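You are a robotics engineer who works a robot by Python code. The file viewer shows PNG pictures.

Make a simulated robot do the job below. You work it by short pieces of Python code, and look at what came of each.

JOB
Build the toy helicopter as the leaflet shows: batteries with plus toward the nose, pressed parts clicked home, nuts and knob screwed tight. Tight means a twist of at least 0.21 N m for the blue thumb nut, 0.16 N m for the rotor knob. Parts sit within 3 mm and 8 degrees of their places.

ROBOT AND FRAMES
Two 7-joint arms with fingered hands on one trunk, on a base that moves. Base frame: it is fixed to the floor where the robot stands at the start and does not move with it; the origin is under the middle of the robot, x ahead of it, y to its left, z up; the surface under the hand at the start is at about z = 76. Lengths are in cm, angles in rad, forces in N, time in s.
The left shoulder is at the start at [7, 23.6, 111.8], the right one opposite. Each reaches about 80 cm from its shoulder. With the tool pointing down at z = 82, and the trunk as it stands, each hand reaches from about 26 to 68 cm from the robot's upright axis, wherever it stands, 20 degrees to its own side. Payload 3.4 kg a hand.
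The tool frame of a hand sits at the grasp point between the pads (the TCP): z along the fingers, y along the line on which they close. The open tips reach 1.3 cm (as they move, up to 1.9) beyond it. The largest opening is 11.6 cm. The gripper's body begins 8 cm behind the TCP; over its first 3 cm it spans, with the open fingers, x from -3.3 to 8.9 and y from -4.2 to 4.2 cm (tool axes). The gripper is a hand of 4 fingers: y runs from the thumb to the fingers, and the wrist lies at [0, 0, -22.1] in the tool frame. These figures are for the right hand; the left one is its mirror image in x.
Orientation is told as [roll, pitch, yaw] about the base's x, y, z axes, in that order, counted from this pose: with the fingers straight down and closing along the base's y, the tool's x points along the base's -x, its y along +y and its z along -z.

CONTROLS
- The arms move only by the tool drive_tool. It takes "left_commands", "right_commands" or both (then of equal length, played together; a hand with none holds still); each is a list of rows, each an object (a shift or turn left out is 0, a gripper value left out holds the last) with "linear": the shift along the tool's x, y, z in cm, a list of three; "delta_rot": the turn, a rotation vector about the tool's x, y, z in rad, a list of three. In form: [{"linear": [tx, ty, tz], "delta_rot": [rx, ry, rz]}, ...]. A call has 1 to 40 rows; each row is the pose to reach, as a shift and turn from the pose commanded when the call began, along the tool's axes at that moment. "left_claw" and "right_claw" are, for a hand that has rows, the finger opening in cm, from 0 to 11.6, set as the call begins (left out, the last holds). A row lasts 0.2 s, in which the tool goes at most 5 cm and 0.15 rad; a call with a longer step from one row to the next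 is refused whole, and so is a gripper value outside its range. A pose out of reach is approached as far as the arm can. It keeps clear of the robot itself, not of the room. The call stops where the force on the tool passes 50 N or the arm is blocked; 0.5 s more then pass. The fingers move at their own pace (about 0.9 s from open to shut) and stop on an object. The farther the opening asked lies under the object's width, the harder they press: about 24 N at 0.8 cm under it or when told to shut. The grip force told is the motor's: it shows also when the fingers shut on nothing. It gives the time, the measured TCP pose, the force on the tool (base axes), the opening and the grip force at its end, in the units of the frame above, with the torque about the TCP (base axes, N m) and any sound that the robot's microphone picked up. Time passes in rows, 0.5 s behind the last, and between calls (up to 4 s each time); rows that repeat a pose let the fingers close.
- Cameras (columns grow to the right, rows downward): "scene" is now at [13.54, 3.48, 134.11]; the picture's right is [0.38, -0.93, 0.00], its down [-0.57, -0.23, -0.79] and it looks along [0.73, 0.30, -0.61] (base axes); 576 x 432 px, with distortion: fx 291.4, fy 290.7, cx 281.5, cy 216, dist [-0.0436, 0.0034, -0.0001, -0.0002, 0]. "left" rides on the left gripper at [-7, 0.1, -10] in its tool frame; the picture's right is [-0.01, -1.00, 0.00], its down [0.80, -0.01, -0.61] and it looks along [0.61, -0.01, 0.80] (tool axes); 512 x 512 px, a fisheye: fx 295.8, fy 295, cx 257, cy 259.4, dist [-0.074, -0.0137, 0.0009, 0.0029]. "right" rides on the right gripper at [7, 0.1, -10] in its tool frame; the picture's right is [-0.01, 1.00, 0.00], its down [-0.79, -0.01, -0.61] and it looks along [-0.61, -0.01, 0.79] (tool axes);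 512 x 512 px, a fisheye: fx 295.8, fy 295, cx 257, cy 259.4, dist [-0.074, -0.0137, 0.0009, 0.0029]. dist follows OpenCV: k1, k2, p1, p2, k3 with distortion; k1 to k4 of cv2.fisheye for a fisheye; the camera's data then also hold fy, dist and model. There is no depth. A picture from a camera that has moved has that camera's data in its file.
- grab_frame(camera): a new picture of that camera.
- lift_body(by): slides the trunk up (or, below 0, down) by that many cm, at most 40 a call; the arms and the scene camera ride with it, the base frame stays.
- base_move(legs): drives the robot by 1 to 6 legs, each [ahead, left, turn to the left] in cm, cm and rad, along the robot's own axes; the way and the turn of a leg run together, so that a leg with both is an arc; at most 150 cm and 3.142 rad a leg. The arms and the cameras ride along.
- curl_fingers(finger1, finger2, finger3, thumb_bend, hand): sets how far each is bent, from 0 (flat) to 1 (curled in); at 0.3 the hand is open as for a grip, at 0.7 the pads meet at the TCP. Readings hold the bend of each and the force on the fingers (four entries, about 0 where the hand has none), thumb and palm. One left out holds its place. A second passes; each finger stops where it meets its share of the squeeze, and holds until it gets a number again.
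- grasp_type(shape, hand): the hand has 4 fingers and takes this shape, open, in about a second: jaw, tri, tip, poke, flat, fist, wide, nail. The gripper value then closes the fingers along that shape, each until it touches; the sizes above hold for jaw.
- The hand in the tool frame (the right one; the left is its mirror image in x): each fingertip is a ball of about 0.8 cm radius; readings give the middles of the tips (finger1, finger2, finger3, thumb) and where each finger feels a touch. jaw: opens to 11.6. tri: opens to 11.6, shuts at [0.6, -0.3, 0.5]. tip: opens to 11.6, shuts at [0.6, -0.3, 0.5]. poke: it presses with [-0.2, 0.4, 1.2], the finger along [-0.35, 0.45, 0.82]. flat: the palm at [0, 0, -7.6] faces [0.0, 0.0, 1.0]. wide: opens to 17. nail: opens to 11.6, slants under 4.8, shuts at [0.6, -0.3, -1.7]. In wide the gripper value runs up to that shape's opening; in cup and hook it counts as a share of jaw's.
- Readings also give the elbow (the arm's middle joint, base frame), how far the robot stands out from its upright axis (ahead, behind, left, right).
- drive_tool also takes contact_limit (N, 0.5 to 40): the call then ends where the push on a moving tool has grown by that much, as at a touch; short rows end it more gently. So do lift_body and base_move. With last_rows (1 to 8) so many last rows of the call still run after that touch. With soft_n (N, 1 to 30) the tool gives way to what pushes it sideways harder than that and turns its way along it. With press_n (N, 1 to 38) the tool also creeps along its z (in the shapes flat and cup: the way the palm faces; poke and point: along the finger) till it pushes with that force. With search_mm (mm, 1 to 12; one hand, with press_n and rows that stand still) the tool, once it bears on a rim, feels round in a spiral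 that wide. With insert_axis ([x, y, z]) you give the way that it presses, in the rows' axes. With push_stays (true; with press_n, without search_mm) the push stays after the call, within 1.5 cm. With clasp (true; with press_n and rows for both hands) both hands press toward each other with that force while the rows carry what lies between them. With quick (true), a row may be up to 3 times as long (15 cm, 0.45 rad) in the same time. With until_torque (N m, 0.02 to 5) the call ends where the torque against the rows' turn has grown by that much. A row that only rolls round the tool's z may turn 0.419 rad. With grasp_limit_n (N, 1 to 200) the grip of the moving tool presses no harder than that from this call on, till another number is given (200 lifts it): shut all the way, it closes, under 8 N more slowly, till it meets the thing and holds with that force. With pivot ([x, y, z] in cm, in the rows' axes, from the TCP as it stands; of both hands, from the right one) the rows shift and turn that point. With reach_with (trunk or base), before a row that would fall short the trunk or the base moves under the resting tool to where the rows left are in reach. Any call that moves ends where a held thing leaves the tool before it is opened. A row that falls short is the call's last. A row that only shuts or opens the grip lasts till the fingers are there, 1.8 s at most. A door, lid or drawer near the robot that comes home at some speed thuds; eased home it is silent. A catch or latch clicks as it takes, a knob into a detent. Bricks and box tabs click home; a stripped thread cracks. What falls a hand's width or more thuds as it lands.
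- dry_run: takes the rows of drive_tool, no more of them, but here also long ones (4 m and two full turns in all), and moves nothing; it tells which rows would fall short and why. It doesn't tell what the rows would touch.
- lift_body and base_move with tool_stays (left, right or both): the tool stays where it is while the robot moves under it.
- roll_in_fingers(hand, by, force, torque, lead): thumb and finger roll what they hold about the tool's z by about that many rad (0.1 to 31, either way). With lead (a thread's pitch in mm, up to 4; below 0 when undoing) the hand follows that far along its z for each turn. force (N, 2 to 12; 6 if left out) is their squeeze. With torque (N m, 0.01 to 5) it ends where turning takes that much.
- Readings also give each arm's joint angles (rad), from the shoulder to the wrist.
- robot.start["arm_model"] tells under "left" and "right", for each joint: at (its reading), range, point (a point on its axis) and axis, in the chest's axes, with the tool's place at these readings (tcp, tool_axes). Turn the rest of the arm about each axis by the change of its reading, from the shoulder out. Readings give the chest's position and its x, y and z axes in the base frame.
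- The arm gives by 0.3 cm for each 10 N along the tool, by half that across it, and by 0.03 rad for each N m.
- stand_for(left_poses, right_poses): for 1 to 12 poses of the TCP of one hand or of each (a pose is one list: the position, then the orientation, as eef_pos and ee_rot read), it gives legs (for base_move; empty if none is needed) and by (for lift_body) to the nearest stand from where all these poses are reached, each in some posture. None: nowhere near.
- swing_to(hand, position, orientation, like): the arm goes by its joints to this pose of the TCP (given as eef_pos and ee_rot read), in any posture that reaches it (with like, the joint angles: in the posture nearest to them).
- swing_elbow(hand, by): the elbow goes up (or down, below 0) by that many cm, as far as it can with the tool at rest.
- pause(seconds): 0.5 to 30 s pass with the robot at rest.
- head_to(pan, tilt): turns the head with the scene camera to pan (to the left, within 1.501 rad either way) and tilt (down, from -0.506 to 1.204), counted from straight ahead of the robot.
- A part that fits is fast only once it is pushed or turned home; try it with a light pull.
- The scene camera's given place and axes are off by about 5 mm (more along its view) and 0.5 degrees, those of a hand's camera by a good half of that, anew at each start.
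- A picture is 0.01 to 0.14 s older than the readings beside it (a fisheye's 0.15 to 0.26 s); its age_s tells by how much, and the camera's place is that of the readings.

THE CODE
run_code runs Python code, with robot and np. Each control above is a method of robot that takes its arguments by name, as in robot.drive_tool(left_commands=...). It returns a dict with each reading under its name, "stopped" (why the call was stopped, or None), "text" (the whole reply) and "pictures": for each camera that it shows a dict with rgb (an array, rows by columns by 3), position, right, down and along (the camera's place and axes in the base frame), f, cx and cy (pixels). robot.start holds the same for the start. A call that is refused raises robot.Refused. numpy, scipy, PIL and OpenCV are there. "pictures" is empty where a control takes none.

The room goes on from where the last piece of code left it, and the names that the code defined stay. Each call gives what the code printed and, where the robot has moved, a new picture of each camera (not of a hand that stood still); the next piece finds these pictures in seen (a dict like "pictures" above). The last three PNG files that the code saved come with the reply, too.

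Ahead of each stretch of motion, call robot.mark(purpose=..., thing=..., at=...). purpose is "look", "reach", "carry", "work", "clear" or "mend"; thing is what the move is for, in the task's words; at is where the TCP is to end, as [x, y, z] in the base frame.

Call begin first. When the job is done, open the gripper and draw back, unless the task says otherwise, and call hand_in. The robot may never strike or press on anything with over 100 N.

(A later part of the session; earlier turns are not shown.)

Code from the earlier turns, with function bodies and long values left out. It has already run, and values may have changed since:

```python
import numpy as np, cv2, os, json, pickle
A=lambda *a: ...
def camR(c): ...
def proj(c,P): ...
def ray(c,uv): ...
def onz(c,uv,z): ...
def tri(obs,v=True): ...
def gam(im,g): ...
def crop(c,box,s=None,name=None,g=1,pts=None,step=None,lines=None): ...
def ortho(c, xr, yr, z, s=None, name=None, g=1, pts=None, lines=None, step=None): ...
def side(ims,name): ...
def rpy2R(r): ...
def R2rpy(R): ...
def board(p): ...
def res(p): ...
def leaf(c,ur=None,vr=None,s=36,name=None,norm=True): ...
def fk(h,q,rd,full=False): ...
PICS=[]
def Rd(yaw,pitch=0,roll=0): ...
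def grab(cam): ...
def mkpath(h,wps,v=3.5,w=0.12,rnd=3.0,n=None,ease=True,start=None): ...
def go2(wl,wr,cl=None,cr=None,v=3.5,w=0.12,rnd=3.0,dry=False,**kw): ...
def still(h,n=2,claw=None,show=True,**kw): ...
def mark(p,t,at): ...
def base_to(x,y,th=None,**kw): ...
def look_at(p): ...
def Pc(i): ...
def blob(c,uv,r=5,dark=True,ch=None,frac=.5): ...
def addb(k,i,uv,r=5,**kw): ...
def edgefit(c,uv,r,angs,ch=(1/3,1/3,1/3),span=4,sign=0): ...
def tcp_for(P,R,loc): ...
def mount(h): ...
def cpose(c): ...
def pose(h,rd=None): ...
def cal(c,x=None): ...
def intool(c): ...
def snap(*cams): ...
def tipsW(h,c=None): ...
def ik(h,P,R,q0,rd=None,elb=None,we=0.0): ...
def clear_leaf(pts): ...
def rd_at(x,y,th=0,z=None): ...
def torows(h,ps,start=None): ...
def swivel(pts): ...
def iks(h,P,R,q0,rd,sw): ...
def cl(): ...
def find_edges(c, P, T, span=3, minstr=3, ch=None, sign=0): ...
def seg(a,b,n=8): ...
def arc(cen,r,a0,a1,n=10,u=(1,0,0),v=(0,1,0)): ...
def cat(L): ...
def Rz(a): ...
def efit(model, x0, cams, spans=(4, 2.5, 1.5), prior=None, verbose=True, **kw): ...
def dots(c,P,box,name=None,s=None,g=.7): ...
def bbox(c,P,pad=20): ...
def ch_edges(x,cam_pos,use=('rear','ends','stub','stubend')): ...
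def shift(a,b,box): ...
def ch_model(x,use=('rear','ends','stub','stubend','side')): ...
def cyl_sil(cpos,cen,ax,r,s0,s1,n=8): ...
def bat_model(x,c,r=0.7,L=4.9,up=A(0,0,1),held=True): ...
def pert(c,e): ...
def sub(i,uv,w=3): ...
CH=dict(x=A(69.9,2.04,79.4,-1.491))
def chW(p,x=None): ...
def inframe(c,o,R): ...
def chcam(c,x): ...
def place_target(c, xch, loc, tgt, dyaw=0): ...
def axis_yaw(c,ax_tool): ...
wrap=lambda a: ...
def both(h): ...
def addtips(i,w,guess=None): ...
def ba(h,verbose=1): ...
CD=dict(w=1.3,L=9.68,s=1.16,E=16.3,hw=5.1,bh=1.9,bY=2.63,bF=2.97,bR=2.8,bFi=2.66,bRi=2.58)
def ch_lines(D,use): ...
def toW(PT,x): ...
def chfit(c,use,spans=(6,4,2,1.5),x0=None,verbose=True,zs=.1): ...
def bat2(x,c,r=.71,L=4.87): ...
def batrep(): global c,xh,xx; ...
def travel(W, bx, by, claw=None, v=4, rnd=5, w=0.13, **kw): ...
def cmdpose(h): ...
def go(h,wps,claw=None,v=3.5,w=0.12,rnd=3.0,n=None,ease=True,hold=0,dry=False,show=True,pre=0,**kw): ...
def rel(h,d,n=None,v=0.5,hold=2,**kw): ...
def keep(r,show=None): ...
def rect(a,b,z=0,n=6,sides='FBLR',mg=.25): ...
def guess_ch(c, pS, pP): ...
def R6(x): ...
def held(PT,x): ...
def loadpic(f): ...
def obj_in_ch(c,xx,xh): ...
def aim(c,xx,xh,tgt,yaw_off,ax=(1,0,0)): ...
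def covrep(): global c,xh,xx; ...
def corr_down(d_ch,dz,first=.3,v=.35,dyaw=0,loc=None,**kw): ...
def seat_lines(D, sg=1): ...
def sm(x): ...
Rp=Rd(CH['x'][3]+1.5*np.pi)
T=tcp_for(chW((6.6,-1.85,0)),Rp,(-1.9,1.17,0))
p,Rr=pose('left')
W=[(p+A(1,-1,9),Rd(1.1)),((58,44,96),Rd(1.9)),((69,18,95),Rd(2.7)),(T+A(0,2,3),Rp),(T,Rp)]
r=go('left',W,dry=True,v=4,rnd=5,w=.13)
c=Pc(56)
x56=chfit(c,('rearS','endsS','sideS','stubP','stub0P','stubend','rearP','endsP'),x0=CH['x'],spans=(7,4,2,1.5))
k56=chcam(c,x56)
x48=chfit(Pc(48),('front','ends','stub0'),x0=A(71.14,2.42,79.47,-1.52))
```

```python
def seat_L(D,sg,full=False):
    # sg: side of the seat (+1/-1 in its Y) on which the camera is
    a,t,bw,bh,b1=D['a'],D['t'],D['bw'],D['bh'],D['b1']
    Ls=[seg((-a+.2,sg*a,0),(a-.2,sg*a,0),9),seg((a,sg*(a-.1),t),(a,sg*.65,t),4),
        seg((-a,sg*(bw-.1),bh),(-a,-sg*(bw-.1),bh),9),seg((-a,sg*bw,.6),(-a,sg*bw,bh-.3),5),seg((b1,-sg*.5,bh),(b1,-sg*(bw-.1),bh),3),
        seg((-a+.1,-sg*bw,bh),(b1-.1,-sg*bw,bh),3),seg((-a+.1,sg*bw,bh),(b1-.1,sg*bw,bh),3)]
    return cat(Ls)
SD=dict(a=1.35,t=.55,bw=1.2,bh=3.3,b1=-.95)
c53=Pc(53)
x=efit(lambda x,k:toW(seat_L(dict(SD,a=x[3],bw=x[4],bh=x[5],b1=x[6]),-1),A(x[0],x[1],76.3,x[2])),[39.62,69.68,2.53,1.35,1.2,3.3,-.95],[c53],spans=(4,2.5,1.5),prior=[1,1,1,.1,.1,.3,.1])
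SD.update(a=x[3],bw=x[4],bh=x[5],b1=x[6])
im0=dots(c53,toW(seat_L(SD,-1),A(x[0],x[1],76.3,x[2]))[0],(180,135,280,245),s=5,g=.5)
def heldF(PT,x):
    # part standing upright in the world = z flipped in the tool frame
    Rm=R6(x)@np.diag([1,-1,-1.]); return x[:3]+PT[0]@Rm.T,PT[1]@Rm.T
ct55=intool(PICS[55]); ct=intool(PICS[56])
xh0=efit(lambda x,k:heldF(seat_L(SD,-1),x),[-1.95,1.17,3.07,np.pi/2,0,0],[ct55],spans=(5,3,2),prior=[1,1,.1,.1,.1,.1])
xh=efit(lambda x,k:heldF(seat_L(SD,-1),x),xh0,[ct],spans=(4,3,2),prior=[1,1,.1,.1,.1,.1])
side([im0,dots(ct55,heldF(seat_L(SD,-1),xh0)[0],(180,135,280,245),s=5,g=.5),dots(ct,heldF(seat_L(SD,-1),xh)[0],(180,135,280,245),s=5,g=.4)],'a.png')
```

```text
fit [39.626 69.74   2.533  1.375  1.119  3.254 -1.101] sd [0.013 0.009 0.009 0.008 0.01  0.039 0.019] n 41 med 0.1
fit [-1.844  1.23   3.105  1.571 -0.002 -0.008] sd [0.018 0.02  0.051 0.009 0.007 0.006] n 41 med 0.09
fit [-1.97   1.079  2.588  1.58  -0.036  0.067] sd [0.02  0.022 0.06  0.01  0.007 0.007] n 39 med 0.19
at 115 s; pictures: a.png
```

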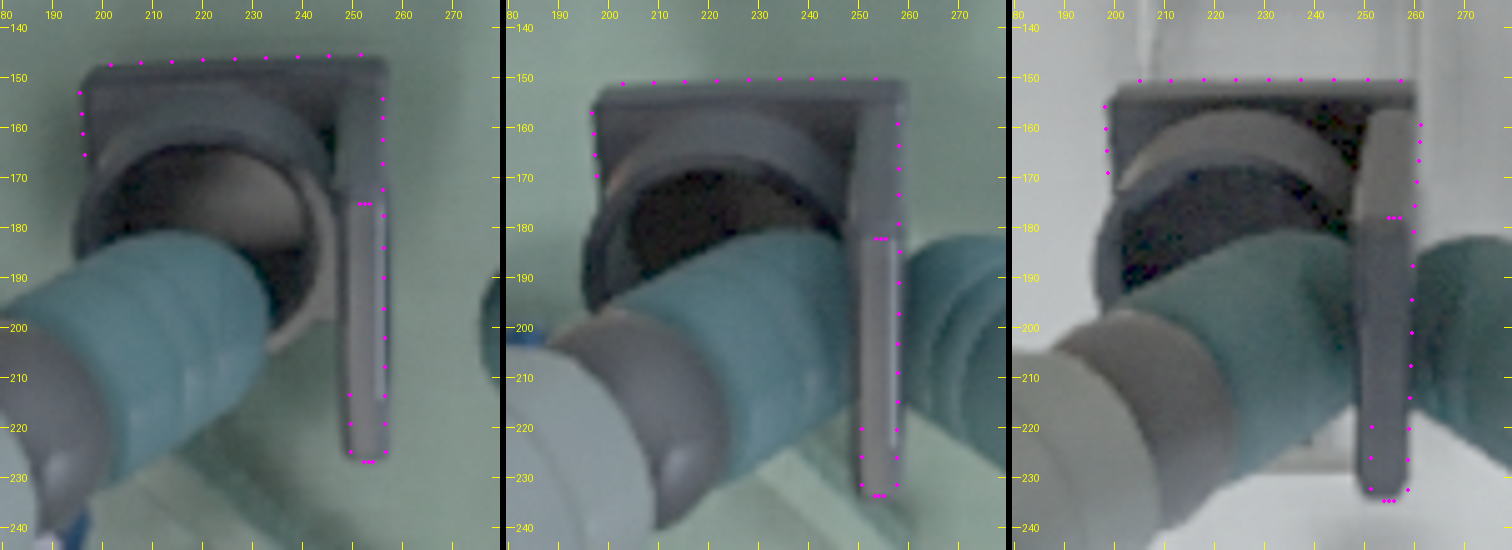

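```python
def seatfit(ct,x0,sg=-1):
    a,t=SD['a'],SD['t']
    PT=cat([seg((-a+.2,sg*a,0),(a-.2,sg*a,0),9),seg((a,sg*(a-.1),t),(a,sg*.65,t),4),seg((-a,sg*1.1,3.25),(-a,-sg*1.1,3.25),9),seg((-a,sg*1.2,.4),(-a,sg*1.2,2.5),5),seg((-a+.1,-sg*1.12,3.25),(-1.1,-sg*1.12,3.25),3)])
    return efit(lambda x,k:heldF(PT,x),x0,[ct],spans=(3,2,1.5),prior=[.3,.3,.02,.05,.02,.03]),PT
xh,PT=seatfit(intool(PICS[55]),xh0); xh,PT=seatfit(ct,xh)
xx=x56; c=Pc(56)
P,Rn=aim(c,xx,xh,(6.6,-1.85,1.0),0); print(P,R2rpy(Rn))
go('left',[(P,Rn)],v=2,hold=2)
US=('rearS','endsS','sideS','stubP','stub0P','stubend')
def seatrep(box=(150,90,350,260)):
    global c,xx,xh
    c=snap('left'); ct=intool(c)
    xx=chfit(c,US,x0=xx)
    xh,PT=seatfit(ct,xh)
    o,Ro=obj_in_ch(c,xx,xh); print('seat',o,'yaw',np.arctan2(Ro[1,0],Ro[0,0]),'cl',cl())
    p,Rr=cpose(c); S=[rect(1.6,1.55,.45)[0]+A(6.6,s*1.85,0) for s in(1,-1)]
    dots(c,np.vstack([p+heldF(PT,xh)[0]@Rr.T,toW(ch_lines(CD,US),xx)[0],chW(np.vstack(S),xx)]),box,'a.png',s=5,g=.55)
    return o,Ro
o,Ro=seatrep()
```

```text
fit [-1.843  1.229  3.103  1.571 -0.003 -0.006] sd [0.012 0.019 0.02  0.009 0.006 0.01 ] n 33 med 0.07
fit [-1.855  1.158  3.097  1.589 -0.003 -0.024] sd [0.012 0.021 0.022 0.009 0.008 0.011] n 33 med 0.14
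[71.338 -2.933 83.663] [ 0.     0.    -3.078]
t 116.5 | base [23.09, -0.71, 0.002] chest z 129.66 
  left [71.59, -2.75, 83.67] [-0.003, 0.006, -3.077] F [0.5, -0.9, -0.5] T [0.02, -0.01, 0.0] w 0.0 gf 12.2 ff [11.6, 0.0, 0.2, 0.1, 11.6, 0.0] tip
    tips [[-1.86, 0.74, 0.48], [1.94, 0.6, 0.25], [1.92, -0.49, 0.42], [-1.93, -0.68, 0.4]] q [0.78, -0.066, -1.07, 0.955, -2.51, 1.466, 2.491] elb [50.22, 18.55, 111.3]
  > left_mean force: [0.13, 0.2, -0.23]
  > left_touch: [[-1.92, 0.21, 0.51], -, -, [-1.98, -0.24, 0.44]]
pic left 57 pose [71.574 -2.857 83.755] [-0.004  0.006 -3.077]
fit [71.147  2.375 79.496 -1.522] sd [0.011 0.017 0.046 0.003] n 37 med 0.1
fit [-1.861  1.166  3.095  1.583 -0.005 -0.026] sd [0.012 0.021 0.02  0.01  0.008 0.011] n 36 med 0.17
seat [ 6.431 -1.65   1.149] yaw 0.004598558826462633 cl 8.9
at 117 s; pictures: scene, left, a.png
```

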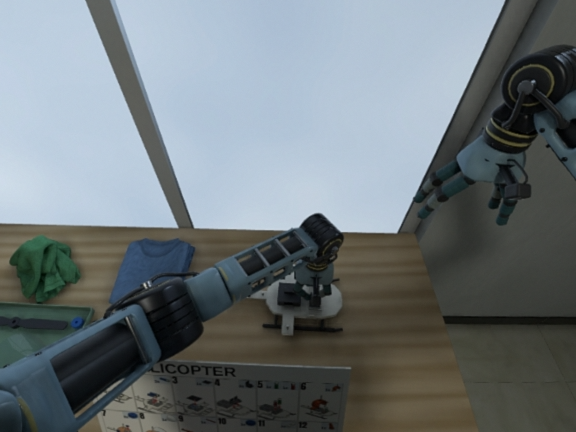

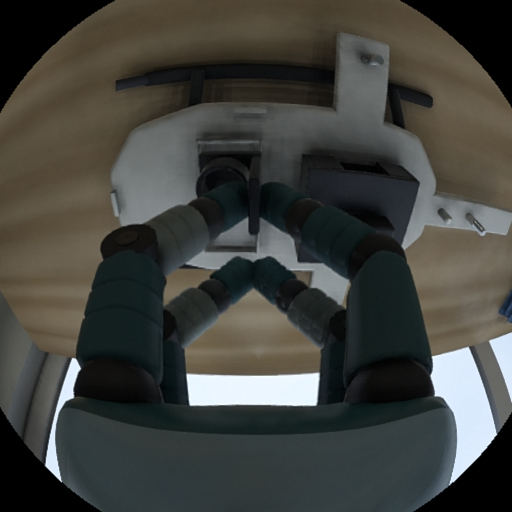

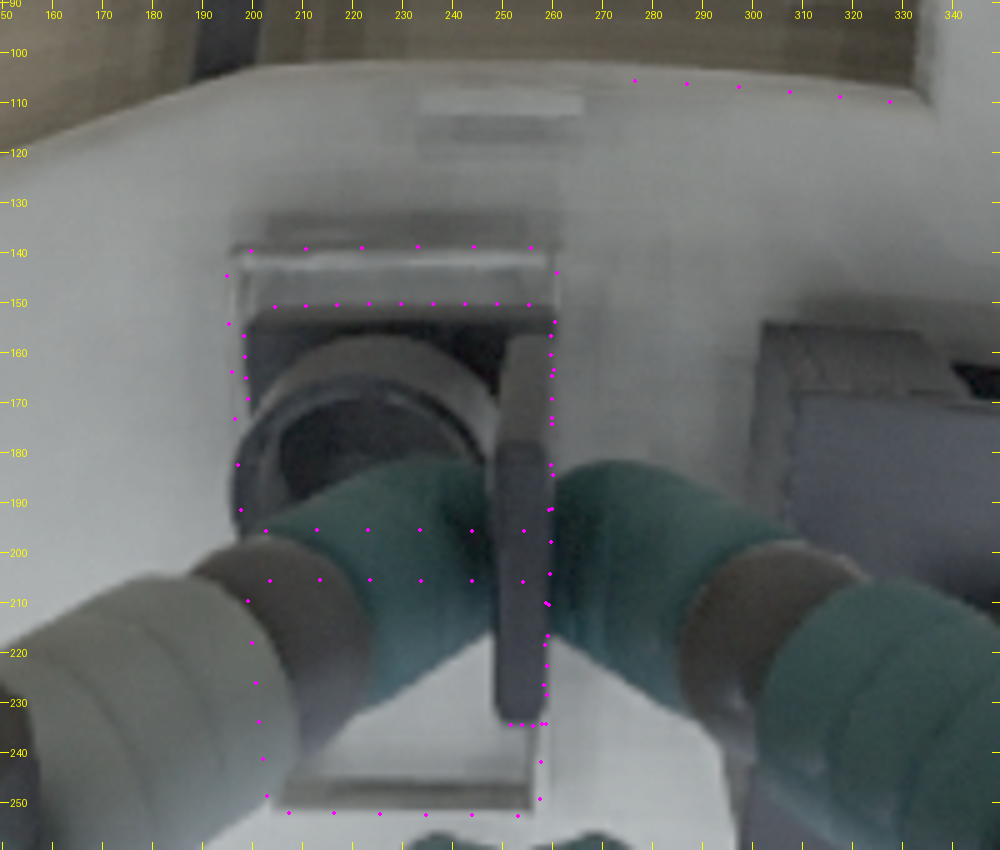

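```python
US=('rearS','endsS','stubP','stub0P','stubend','sock')
_chl=ch_lines
def ch_lines(D,use):
    L=[_chl(D,use)]
    if 'sock' in use: L+=[seg((5.3,3.4,.45),(7.6,3.4,.45),6)]
    if 'noseS' in use: pass
    return cat(L)
corr_down((0.17,-0.2),1.5,first=.25,v=.3,contact_limit=3)
o,Ro=seatrep()
```

```text
t 118.3 | base [23.09, -0.71, 0.002] chest z 129.65 | STOP: stopped in row 6 (left hand): the force on the tool changed by as much as was asked; the commanded pose now li
  left [71.26, -3.07, 82.77] [-0.005, 0.006, -3.078] F [-0.3, 0.3, 0.9] T [0.0, 0.05, 0.0] w 0.0 gf 11.7 ff [12.3, 0.0, 0.0, 0.0, 12.4, 0.0] tip
    tips [[-1.86, 0.74, 0.48], [1.94, 0.6, 0.25], [1.92, -0.49, 0.42], [-1.93, -0.68, 0.4]] q [0.773, -0.08, -1.079, 0.92, -2.513, 1.436, 2.485] elb [49.92, 18.3, 111.24]
  > left_touch: [[-1.95, 0.2, 0.5], -, -, [-1.92, -0.23, 0.4]]
pic left 58 pose [71.27  -3.247 82.824] [-0.002  0.004 -3.077]
fit [71.054  2.16  79.609 -1.526] sd [0.011 0.018 0.022 0.002] n 33 med 0.12
fit [-1.946  1.024  3.095  1.557 -0.039 -0.067] sd [0.013 0.026 0.02  0.009 0.009 0.012] n 31 med 0.15
seat [ 6.466 -1.939  0.109] yaw 0.034093726440895845 cl 8.7
at 118 s; pictures: scene, left, a.png
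```

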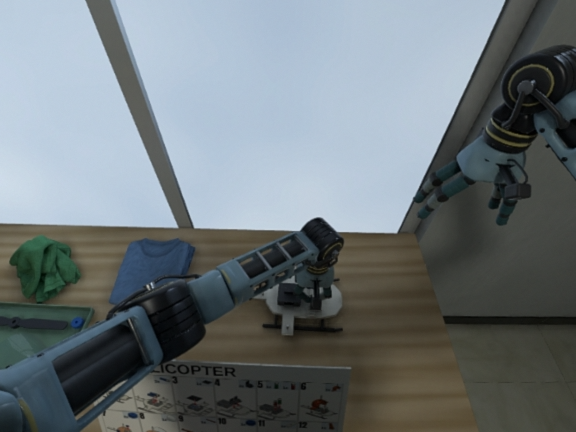

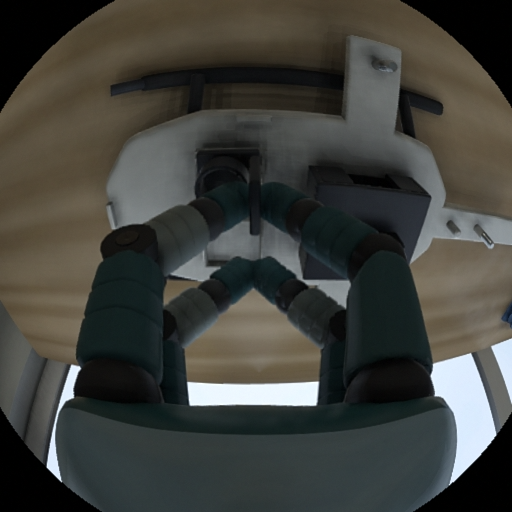

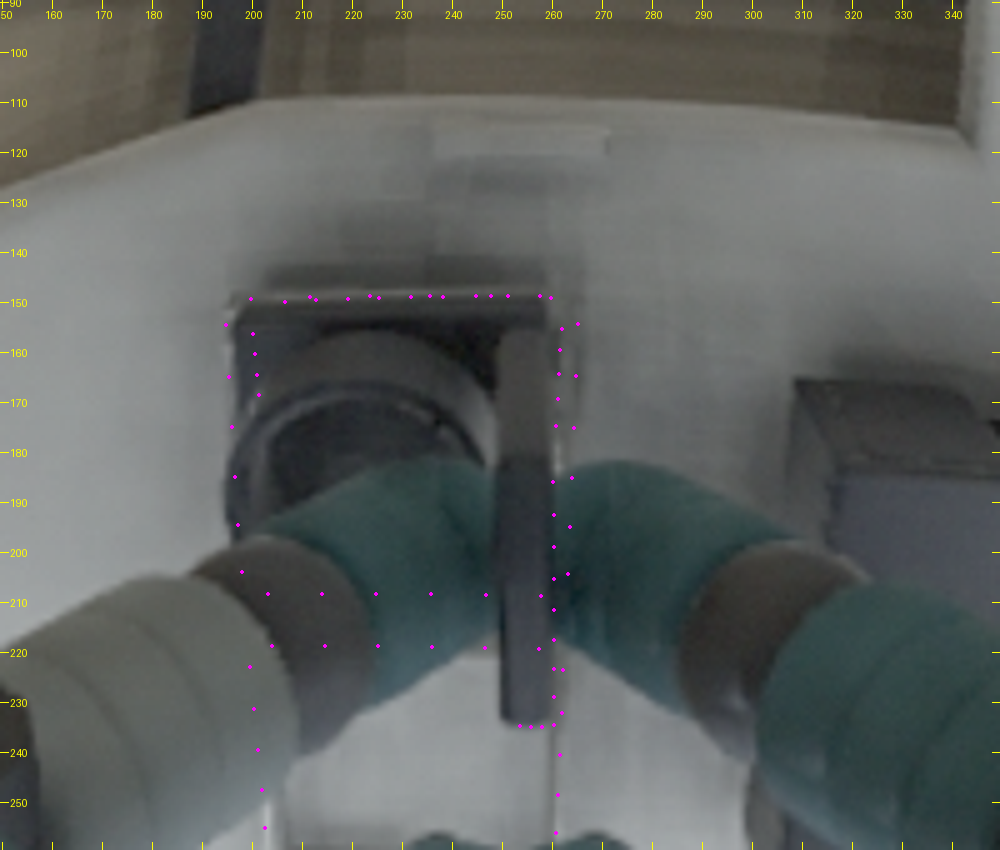

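```python
mark('work','first seat',pose('left')[0]-A(0,0,.2))
still('left',n=6,press_n=12)
c=snap('left'); crop(c,(150,110,330,270),s=5,name='a.png',g=.5)
```

```text
t 119.6 | base [23.09, -0.71, 0.002] chest z 129.67 
  left [71.52, -3.07, 82.54] [-0.003, 0.004, -3.078] F [5.3, 1.1, 10.5] T [-0.03, 0.24, -0.01] w 0.0 gf 11.1 ff [14.6, 0.0, 0.0, 0.0, 15.2, 0.0] tip
    tips [[-1.86, 0.74, 0.48], [1.94, 0.6, 0.25], [1.92, -0.49, 0.42], [-1.93, -0.68, 0.4]] q [0.778, -0.091, -1.077, 0.892, -2.512, 1.424, 2.475] elb [49.98, 18.01, 111.36]
  > left_mean force: [2.96, 0.96, 7.11]
  > left_touch: [[-1.94, 0.21, 0.54], -, -, [-1.78, -0.16, 0.46]]
pic left 59 pose [71.416 -3.118 82.47 ] [-0.002  0.004 -3.079]
at 120 s; pictures: scene, a.png
```

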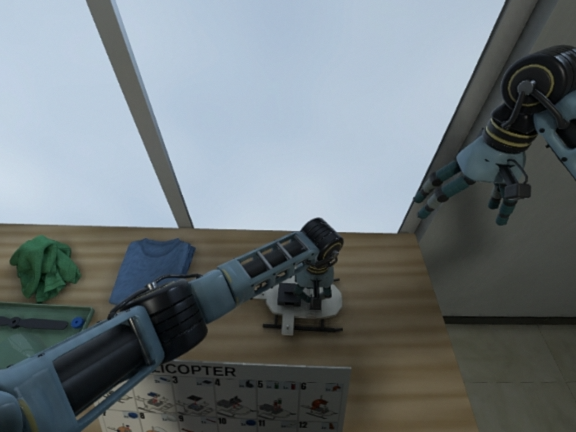

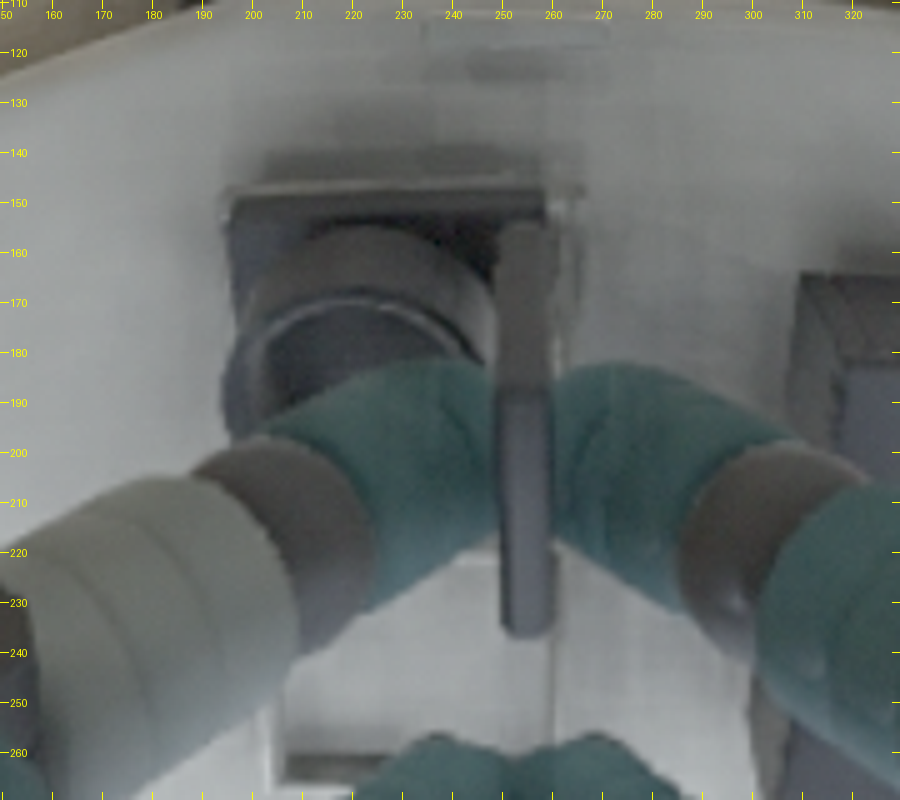

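```python
c=Pc(59); xx=chfit(c,US,x0=xx); k=chcam(c,xx); print(k['position'])
c58=Pc(58); x58=chfit(c58,US,x0=xx)
x57=chfit(Pc(57),US,x0=xx); x56=chfit(Pc(56),US,x0=xx)
side([ortho(chcam(cc_,x_),(4,9.2),(-4.2,0),.45,s=88,g=.6) for cc_,x_ in((Pc(56),x56),(Pc(57),x57),(c58,x58),(c,xx))],'a.png')
```

```text
fit [71.069  2.275 79.5   -1.527] sd [0.01  0.018 0.023 0.002] n 33 med 0.06
[ 5.526 -7.036 12.993]
fit [71.054  2.16  79.61  -1.526] sd [0.011 0.018 0.022 0.002] n 33 med 0.11
fit [71.138  2.374 79.459 -1.525] sd [0.011 0.018 0.021 0.001] n 39 med 0.12
fit [71.096  2.462 79.502 -1.529] sd [0.014 0.02  0.027 0.001] n 41 med 0.14
at 120 s; pictures: a.png
```

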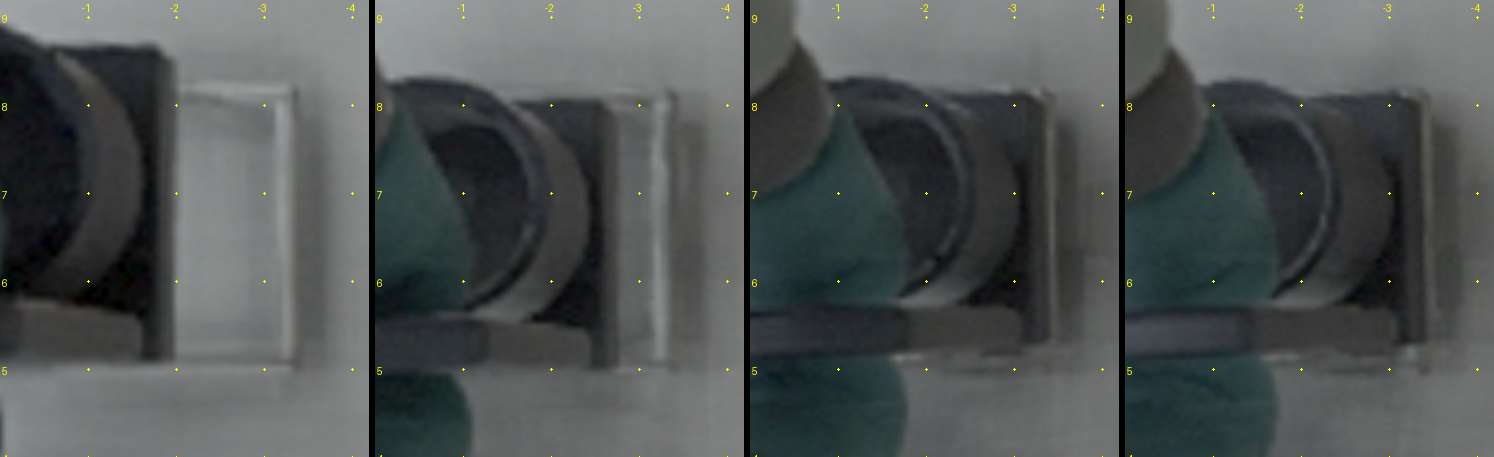

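```python
mark('mend','first seat',pose('left')[0])
p,Rr=pose('left'); d=Rz(xx[3])@A(-0.08,0.2,0)
go('left',[(p+A(0,0,.35),Rr),(p+d+A(0,0,.4),Rr)],n=2,rnd=0,ease=False,hold=2)
c=snap('left'); xx=chfit(c,US,x0=xx)
side([ortho(chcam(c,xx),(4,9.2),(-4.2,0),.45,s=130,g=.6),crop(c,(170,130,300,260),s=5,g=.5)],'a.png')
```

```text
t 120.5 | base [23.08, -0.72, 0.002] chest z 129.65 
  left [71.62, -2.9, 82.78] [-0.001, 0.0, -3.079] F [-0.1, -0.4, -0.3] T [0.0, 0.0, 0.0] w 0.0 gf 11.9 ff [12.7, 0.0, 0.0, 0.0, 12.7, 0.1] tip
    tips [[-1.86, 0.74, 0.48], [1.94, 0.6, 0.25], [1.92, -0.49, 0.42], [-1.93, -0.68, 0.4]] q [0.782, -0.084, -1.075, 0.902, -2.505, 1.438, 2.473] elb [50.2, 18.1, 111.62]
  > left_mean force: [0.51, 0.18, 0.1]
  > left_touch: [[-1.92, 0.21, 0.49], -, -, [-1.95, -0.17, 0.44]]
pic left 60 pose [71.478 -2.995 82.802] [-0.002 -0.003 -3.08 ]
fit [71.12   2.33  79.577 -1.529] sd [0.011 0.018 0.023 0.002] n 33 med 0.14
at 121 s; pictures: scene, left, a.png
```

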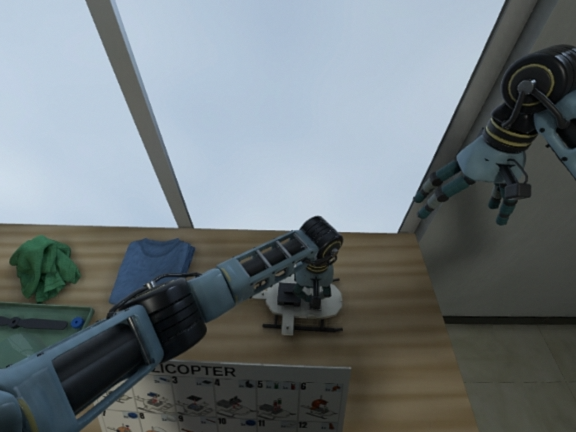

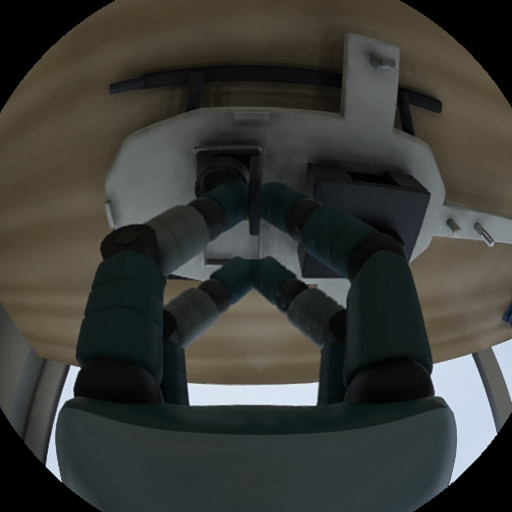

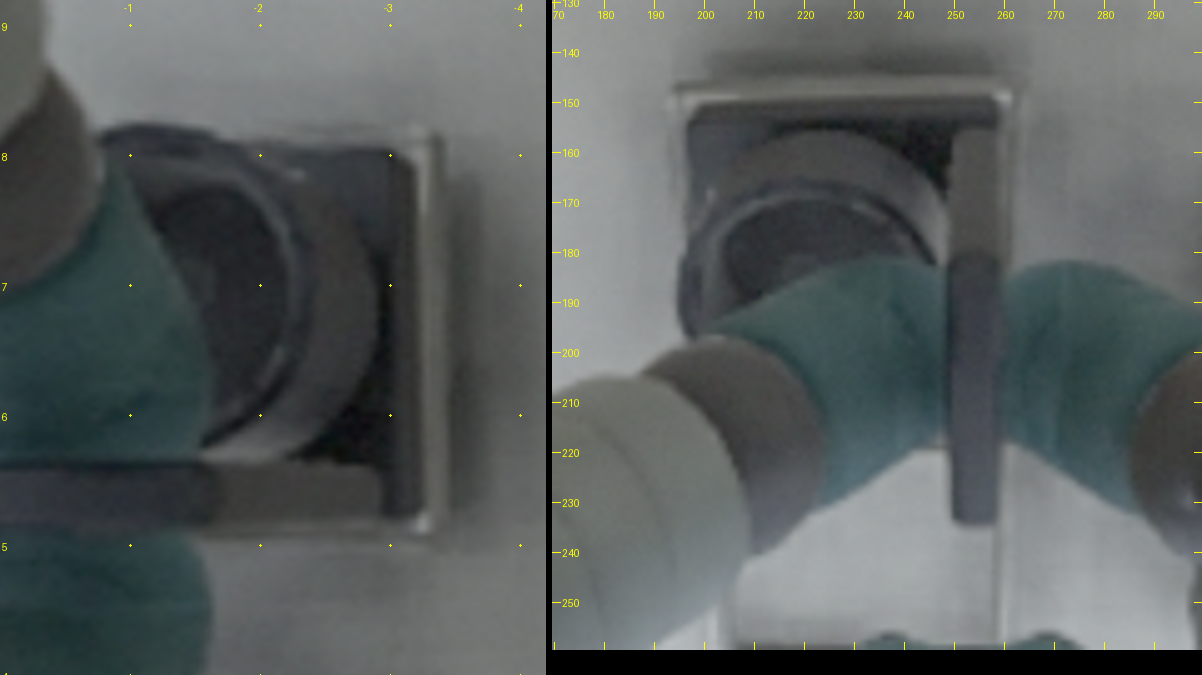

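```python
mark('work','first seat',pose('left')[0]-A(0,0,.5))
p,Rr=pose('left'); d=Rz(xx[3])@A(-0.03,0.04,0)
go('left',[(p+d,Rr)],n=1,hold=7,press_n=12)
c=snap('left'); xx=chfit(c,US,x0=xx)
side([ortho(chcam(c,xx),(4,9.2),(-4.2,0),.45,s=130,g=.6),crop(c,(170,130,300,260),s=5,g=.5)],'a.png')
```

```text
t 122.3 | base [23.09, -0.71, 0.002] chest z 129.68 
  left [71.64, -2.93, 82.11] [-0.002, -0.004, -3.079] F [0.3, -1.1, 11.3] T [-0.08, 0.21, 0.02] w 0.0 gf 11.9 ff [15.4, 0.0, 0.1, 0.0, 14.8, 0.0] tip
    tips [[-1.86, 0.74, 0.48], [1.94, 0.6, 0.25], [1.92, -0.49, 0.42], [-1.93, -0.68, 0.4]] q [0.787, -0.103, -1.075, 0.848, -2.499, 1.408, 2.454] elb [49.93, 17.74, 111.37]
  > left_mean force: [0.03, -0.86, 6.96]
  > left_touch: [[-1.87, 0.24, 0.5], -, -, [-1.98, -0.23, 0.41]]
  > heard: snap
pic left 61 pose [71.597 -3.131 82.187] [ 0.002 -0.005 -3.079]
fit [71.123  2.186 79.535 -1.525] sd [0.011 0.018 0.023 0.002] n 32 med 0.12
at 122 s; pictures: scene, left, a.png
```

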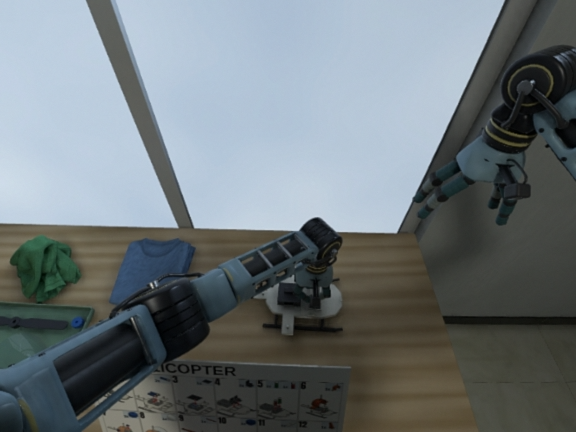

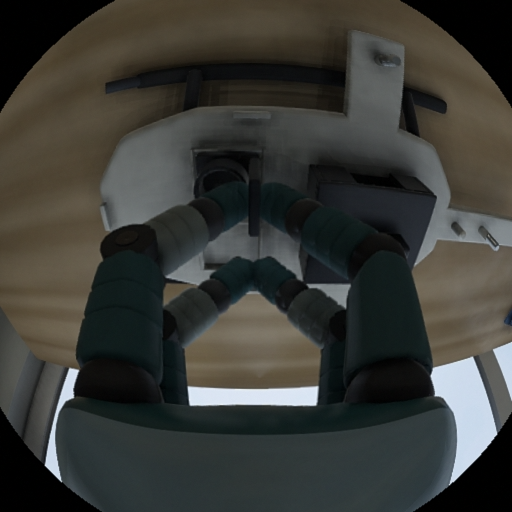

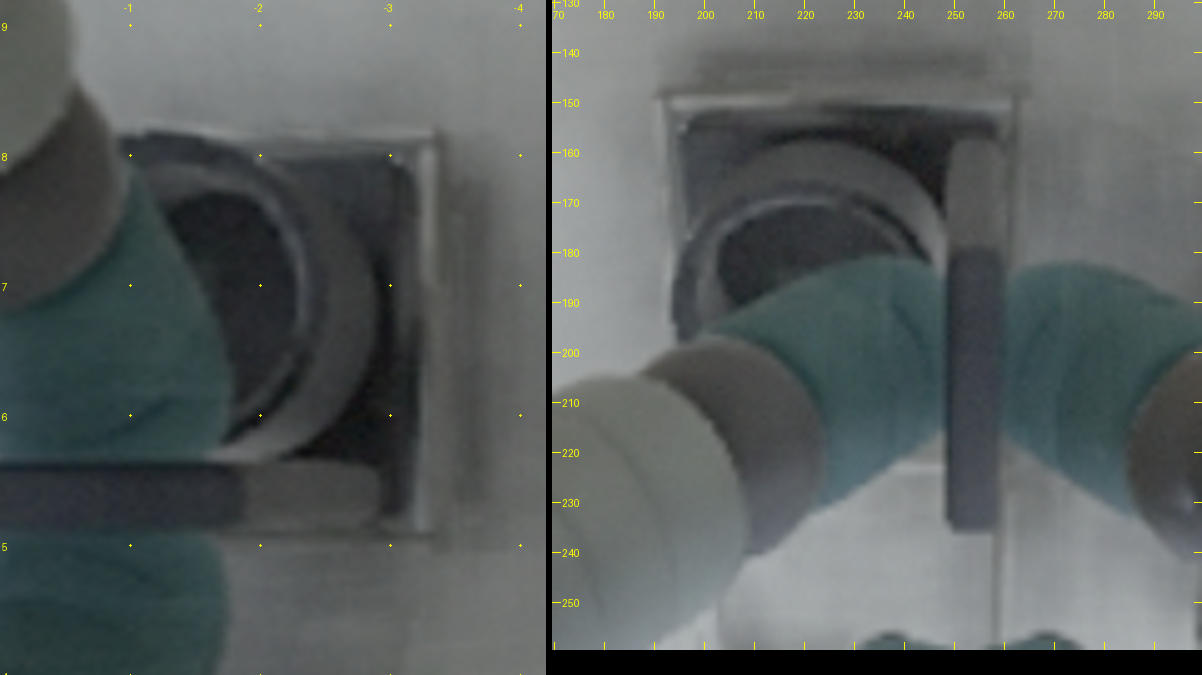

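```python
CH['x']=xx.copy()
c2=Pc(2)
print(onz(c2,[(18.3,185),(7.5,194)],76.3),onz(c2,[(16,172),(5.5,181)],79.6))
print(onz(Pc(3),[(211.7,189.3),(218.5,188.7)],76.3),onz(Pc(3),[(210.7,182.7),(217.5,181.5)],79.6))
side([crop(Pc(7),(45,100,180,240),s=5,g=.7),crop(Pc(28),(0,215,130,395),s=4,g=.7),crop(Pc(3),(205,145,285,210),s=8,g=.7)],'a.png')
print('mast top',tri([(Pc(7),(64.3,195.5)),(Pc(28),(11.5,366))]))
```

```text
[[ 26.62  102.221  76.3  ]
 [ 25.555 106.477  76.3  ]] [[ 29.845  98.139  79.6  ]
 [ 29.002 101.768  79.6  ]]
[[ 27.97  102.689  76.3  ]
 [ 30.374 101.929  76.3  ]] [[ 27.863 101.927  79.6  ]
 [ 30.342 101.617  79.6  ]]
tri [ 42.046 100.927  89.957] res [[-0.1, -0.1], [0.1, 0.1]]
mast top [ 42.046 100.927  89.957]
at 122 s; pictures: a.png
```

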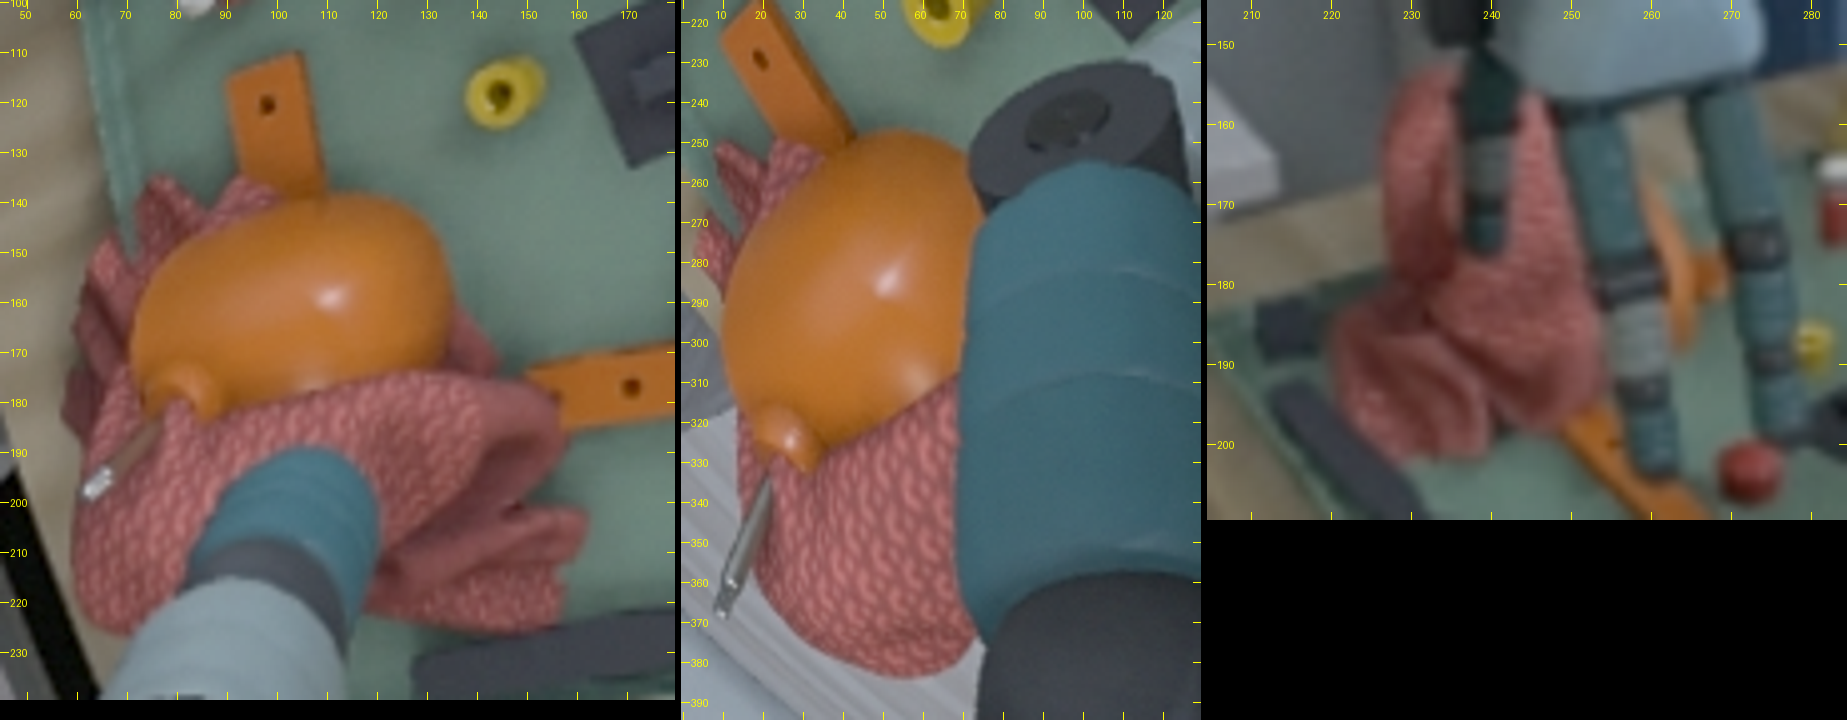

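```python
mark('clear','first seat',pose('left')[0]+A(0,0,4))
rel('left',(0,0,0.15),n=1,hold=0,claw=1.3)
p,Rr=pose('left')
mark('reach','cloth that covers the parts',[35,99,88])
keep(robot.head_to(pan=0.75,tilt=0.95))
travel([(p+A(0,0,5),Rr),((69,12,96),Rd(3.2)),((60,36,102),Rd(3.2)),((33,98,101),Rd(3.2))],14,52,claw=None)
c,cs=snap('left','scene')
crop(c,(100,0,420,300),s=4,name='a.png',g=.7)
```

```text
t 123.2 | base [23.09, -0.71, 0.002] chest z 129.77 
  left [71.54, -2.85, 82.32] [-0.002, -0.01, -3.078] F [-0.1, 0.0, -0.5] T [-0.03, 0.03, 0.02] w 1.25 gf 0.1 ff [0.0, 0.1, 0.0, 0.0, 0.0, 0.0] tip
    tips [[-1.91, 1.57, 0.47], [1.87, 1.18, 0.41], [1.89, -1.15, 0.32], [-1.9, -1.44, 0.48]] q [0.784, -0.098, -1.075, 0.862, -2.498, 1.417, 2.457] elb [50.2, 17.92, 111.3]
dry 19 every row is in reach
t 129.0 | base [23.09, -0.71, 0.002] chest z 129.43 
  left [42.03, 45.6, 100.85] [0.003, -0.002, -3.077] F [-0.6, 0.0, 0.0] T [-0.03, 0.04, -0.01] w 1.36 gf 0.0 ff [0.0, 0.0, 0.1, 0.1, 0.0, 0.0] tip
    tips [[-1.9, 1.42, 0.4], [1.87, 1.41, 0.51], [1.92, -1.43, 0.37], [-1.85, -1.45, 0.39]] q [0.461, 2.416, -1.26, 2.407, -1.356, 0.667, 1.653] elb [22.52, 43.06, 146.57]
leaflet clearance 24.4
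t 132.5 | base [13.96, 53.44, 0.005] chest z 129.52 
  left [32.82, 99.48, 100.95] [0.001, -0.002, -3.077] F [-0.2, 0.4, -0.1] T [0.0, 0.02, 0.04] w 1.36 gf 0.1 ff [0.0, 0.1, 0.1, 0.1, 0.0, 0.0] tip
  right [65.06, 28.07, 113.82] [0.001, 0.002, 0.003] F [-0.3, -0.6, -0.2] T [-0.03, 0.0, -0.02] w 11.61 gf 0.1 ff [0.0, 0.1, 0.1, 0.1, 0.1, 0.0] jaw
leaflet clearance 57.6
pic left 64 pose [ 32.757  99.401 100.988] [ 0.002 -0.002 -3.078]
pic scene 65
at 132 s; pictures: scene, right, left, a.png
```

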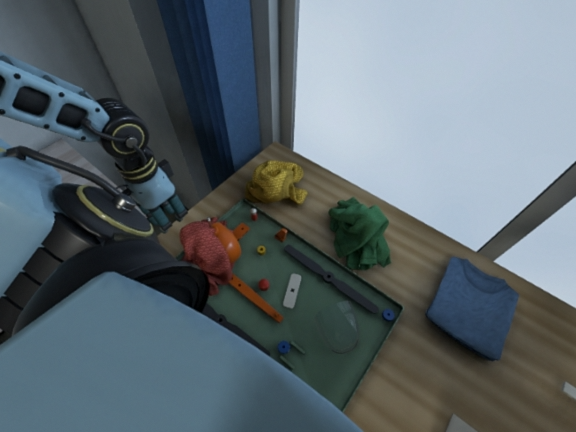

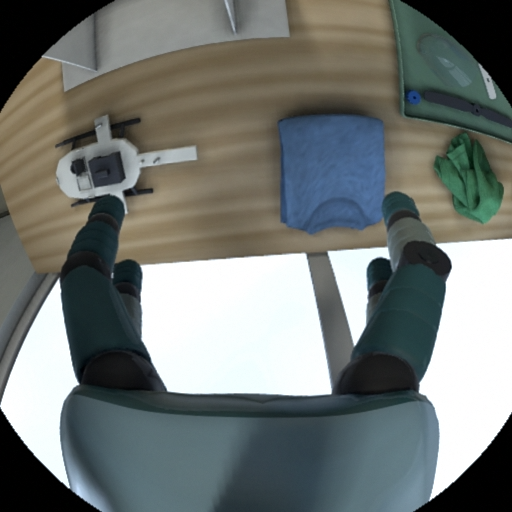

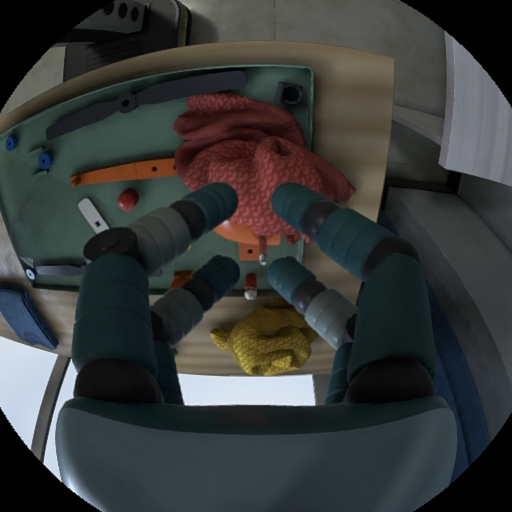

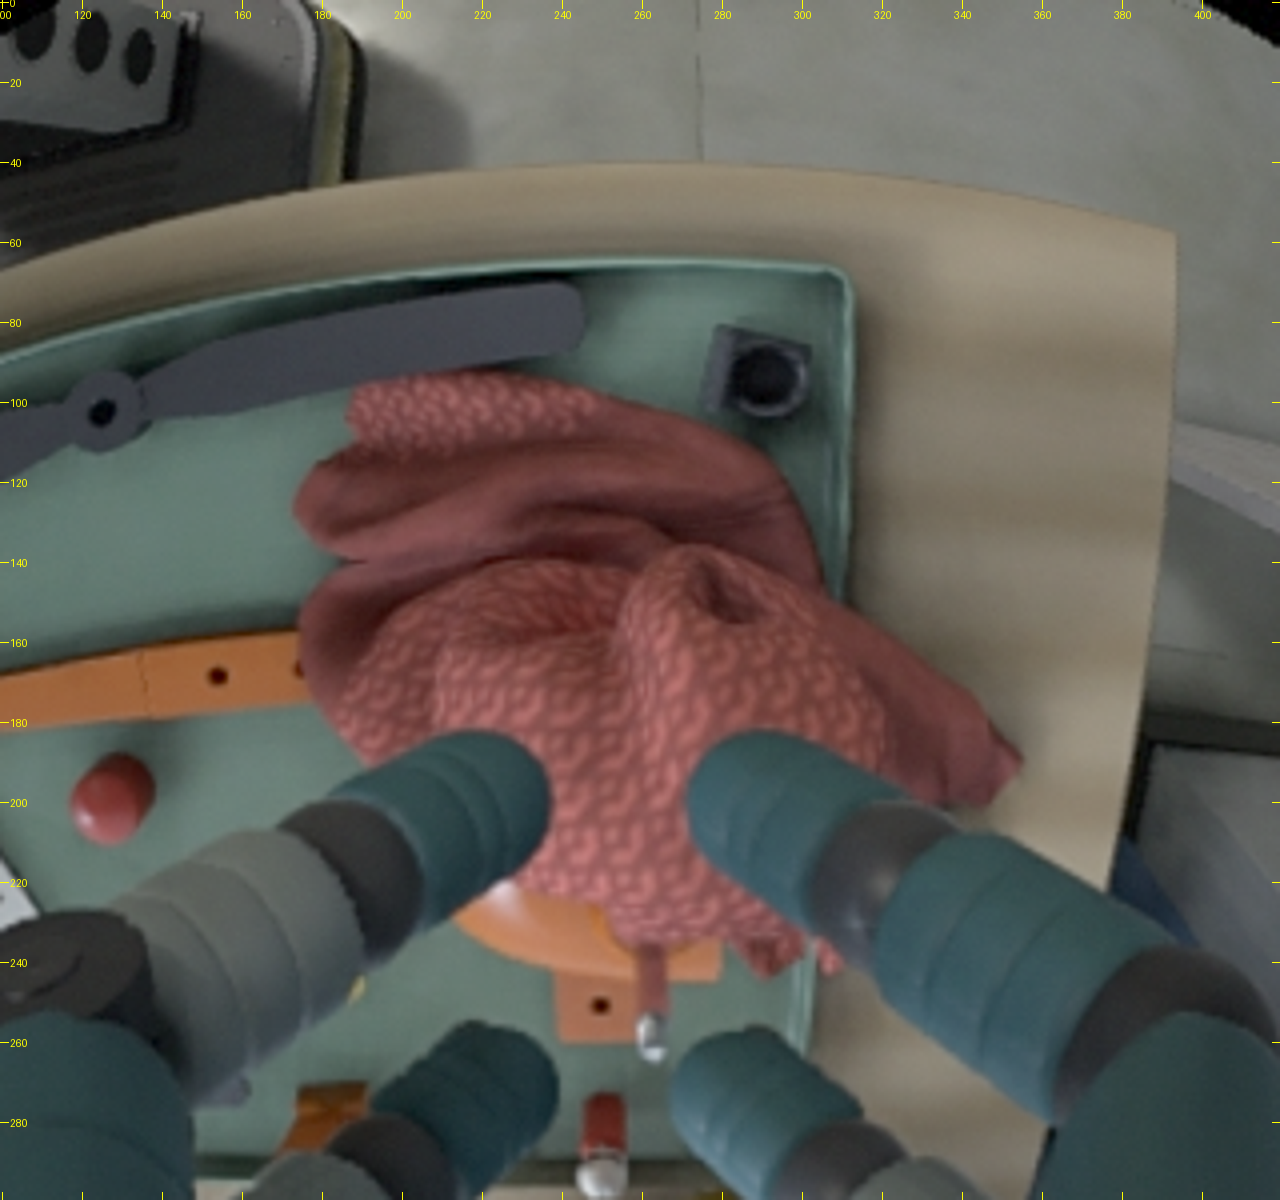

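```python
c=Pc(64)
zs=np.arange(78,93,2.)
rays=np.vstack([[onz(c,uv,z) for z in zs] for uv in ((277,146),(235,150))])
print(rays)
side([dots(Pc(65),rays,(165,205,255,300),s=7,g=.6),dots(Pc(3),rays,(205,140,285,210),s=8,g=.7)],'a.png')
side([dots(Pc(7),rays,(45,120,180,240),s=5,g=.7),dots(Pc(2),rays,(0,60,90,200),s=5,g=.7),dots(Pc(35),rays,(0,290,110,450),s=4,g=.7)],'b.png')
ortho(c,(22,50),(86,116),78,s=32,name='c.png',g=.7)
```

```text
[[ 34.632 101.985  78.   ]
 [ 34.09  101.804  80.   ]
 [ 33.549 101.623  82.   ]
 [ 33.007 101.442  84.   ]
 [ 32.466 101.261  86.   ]
 [ 31.925 101.08   88.   ]
 [ 31.383 100.899  90.   ]
 [ 30.842 100.718  92.   ]
 [ 35.471  97.208  78.   ]
 [ 34.879  97.316  80.   ]
 [ 34.287  97.424  82.   ]
 [ 33.695  97.532  84.   ]
 [ 33.102  97.64   86.   ]
 [ 32.51   97.748  88.   ]
 [ 31.918  97.856  90.   ]
 [ 31.326  97.965  92.   ]]
at 132 s; pictures: a.png, b.png, c.png
```

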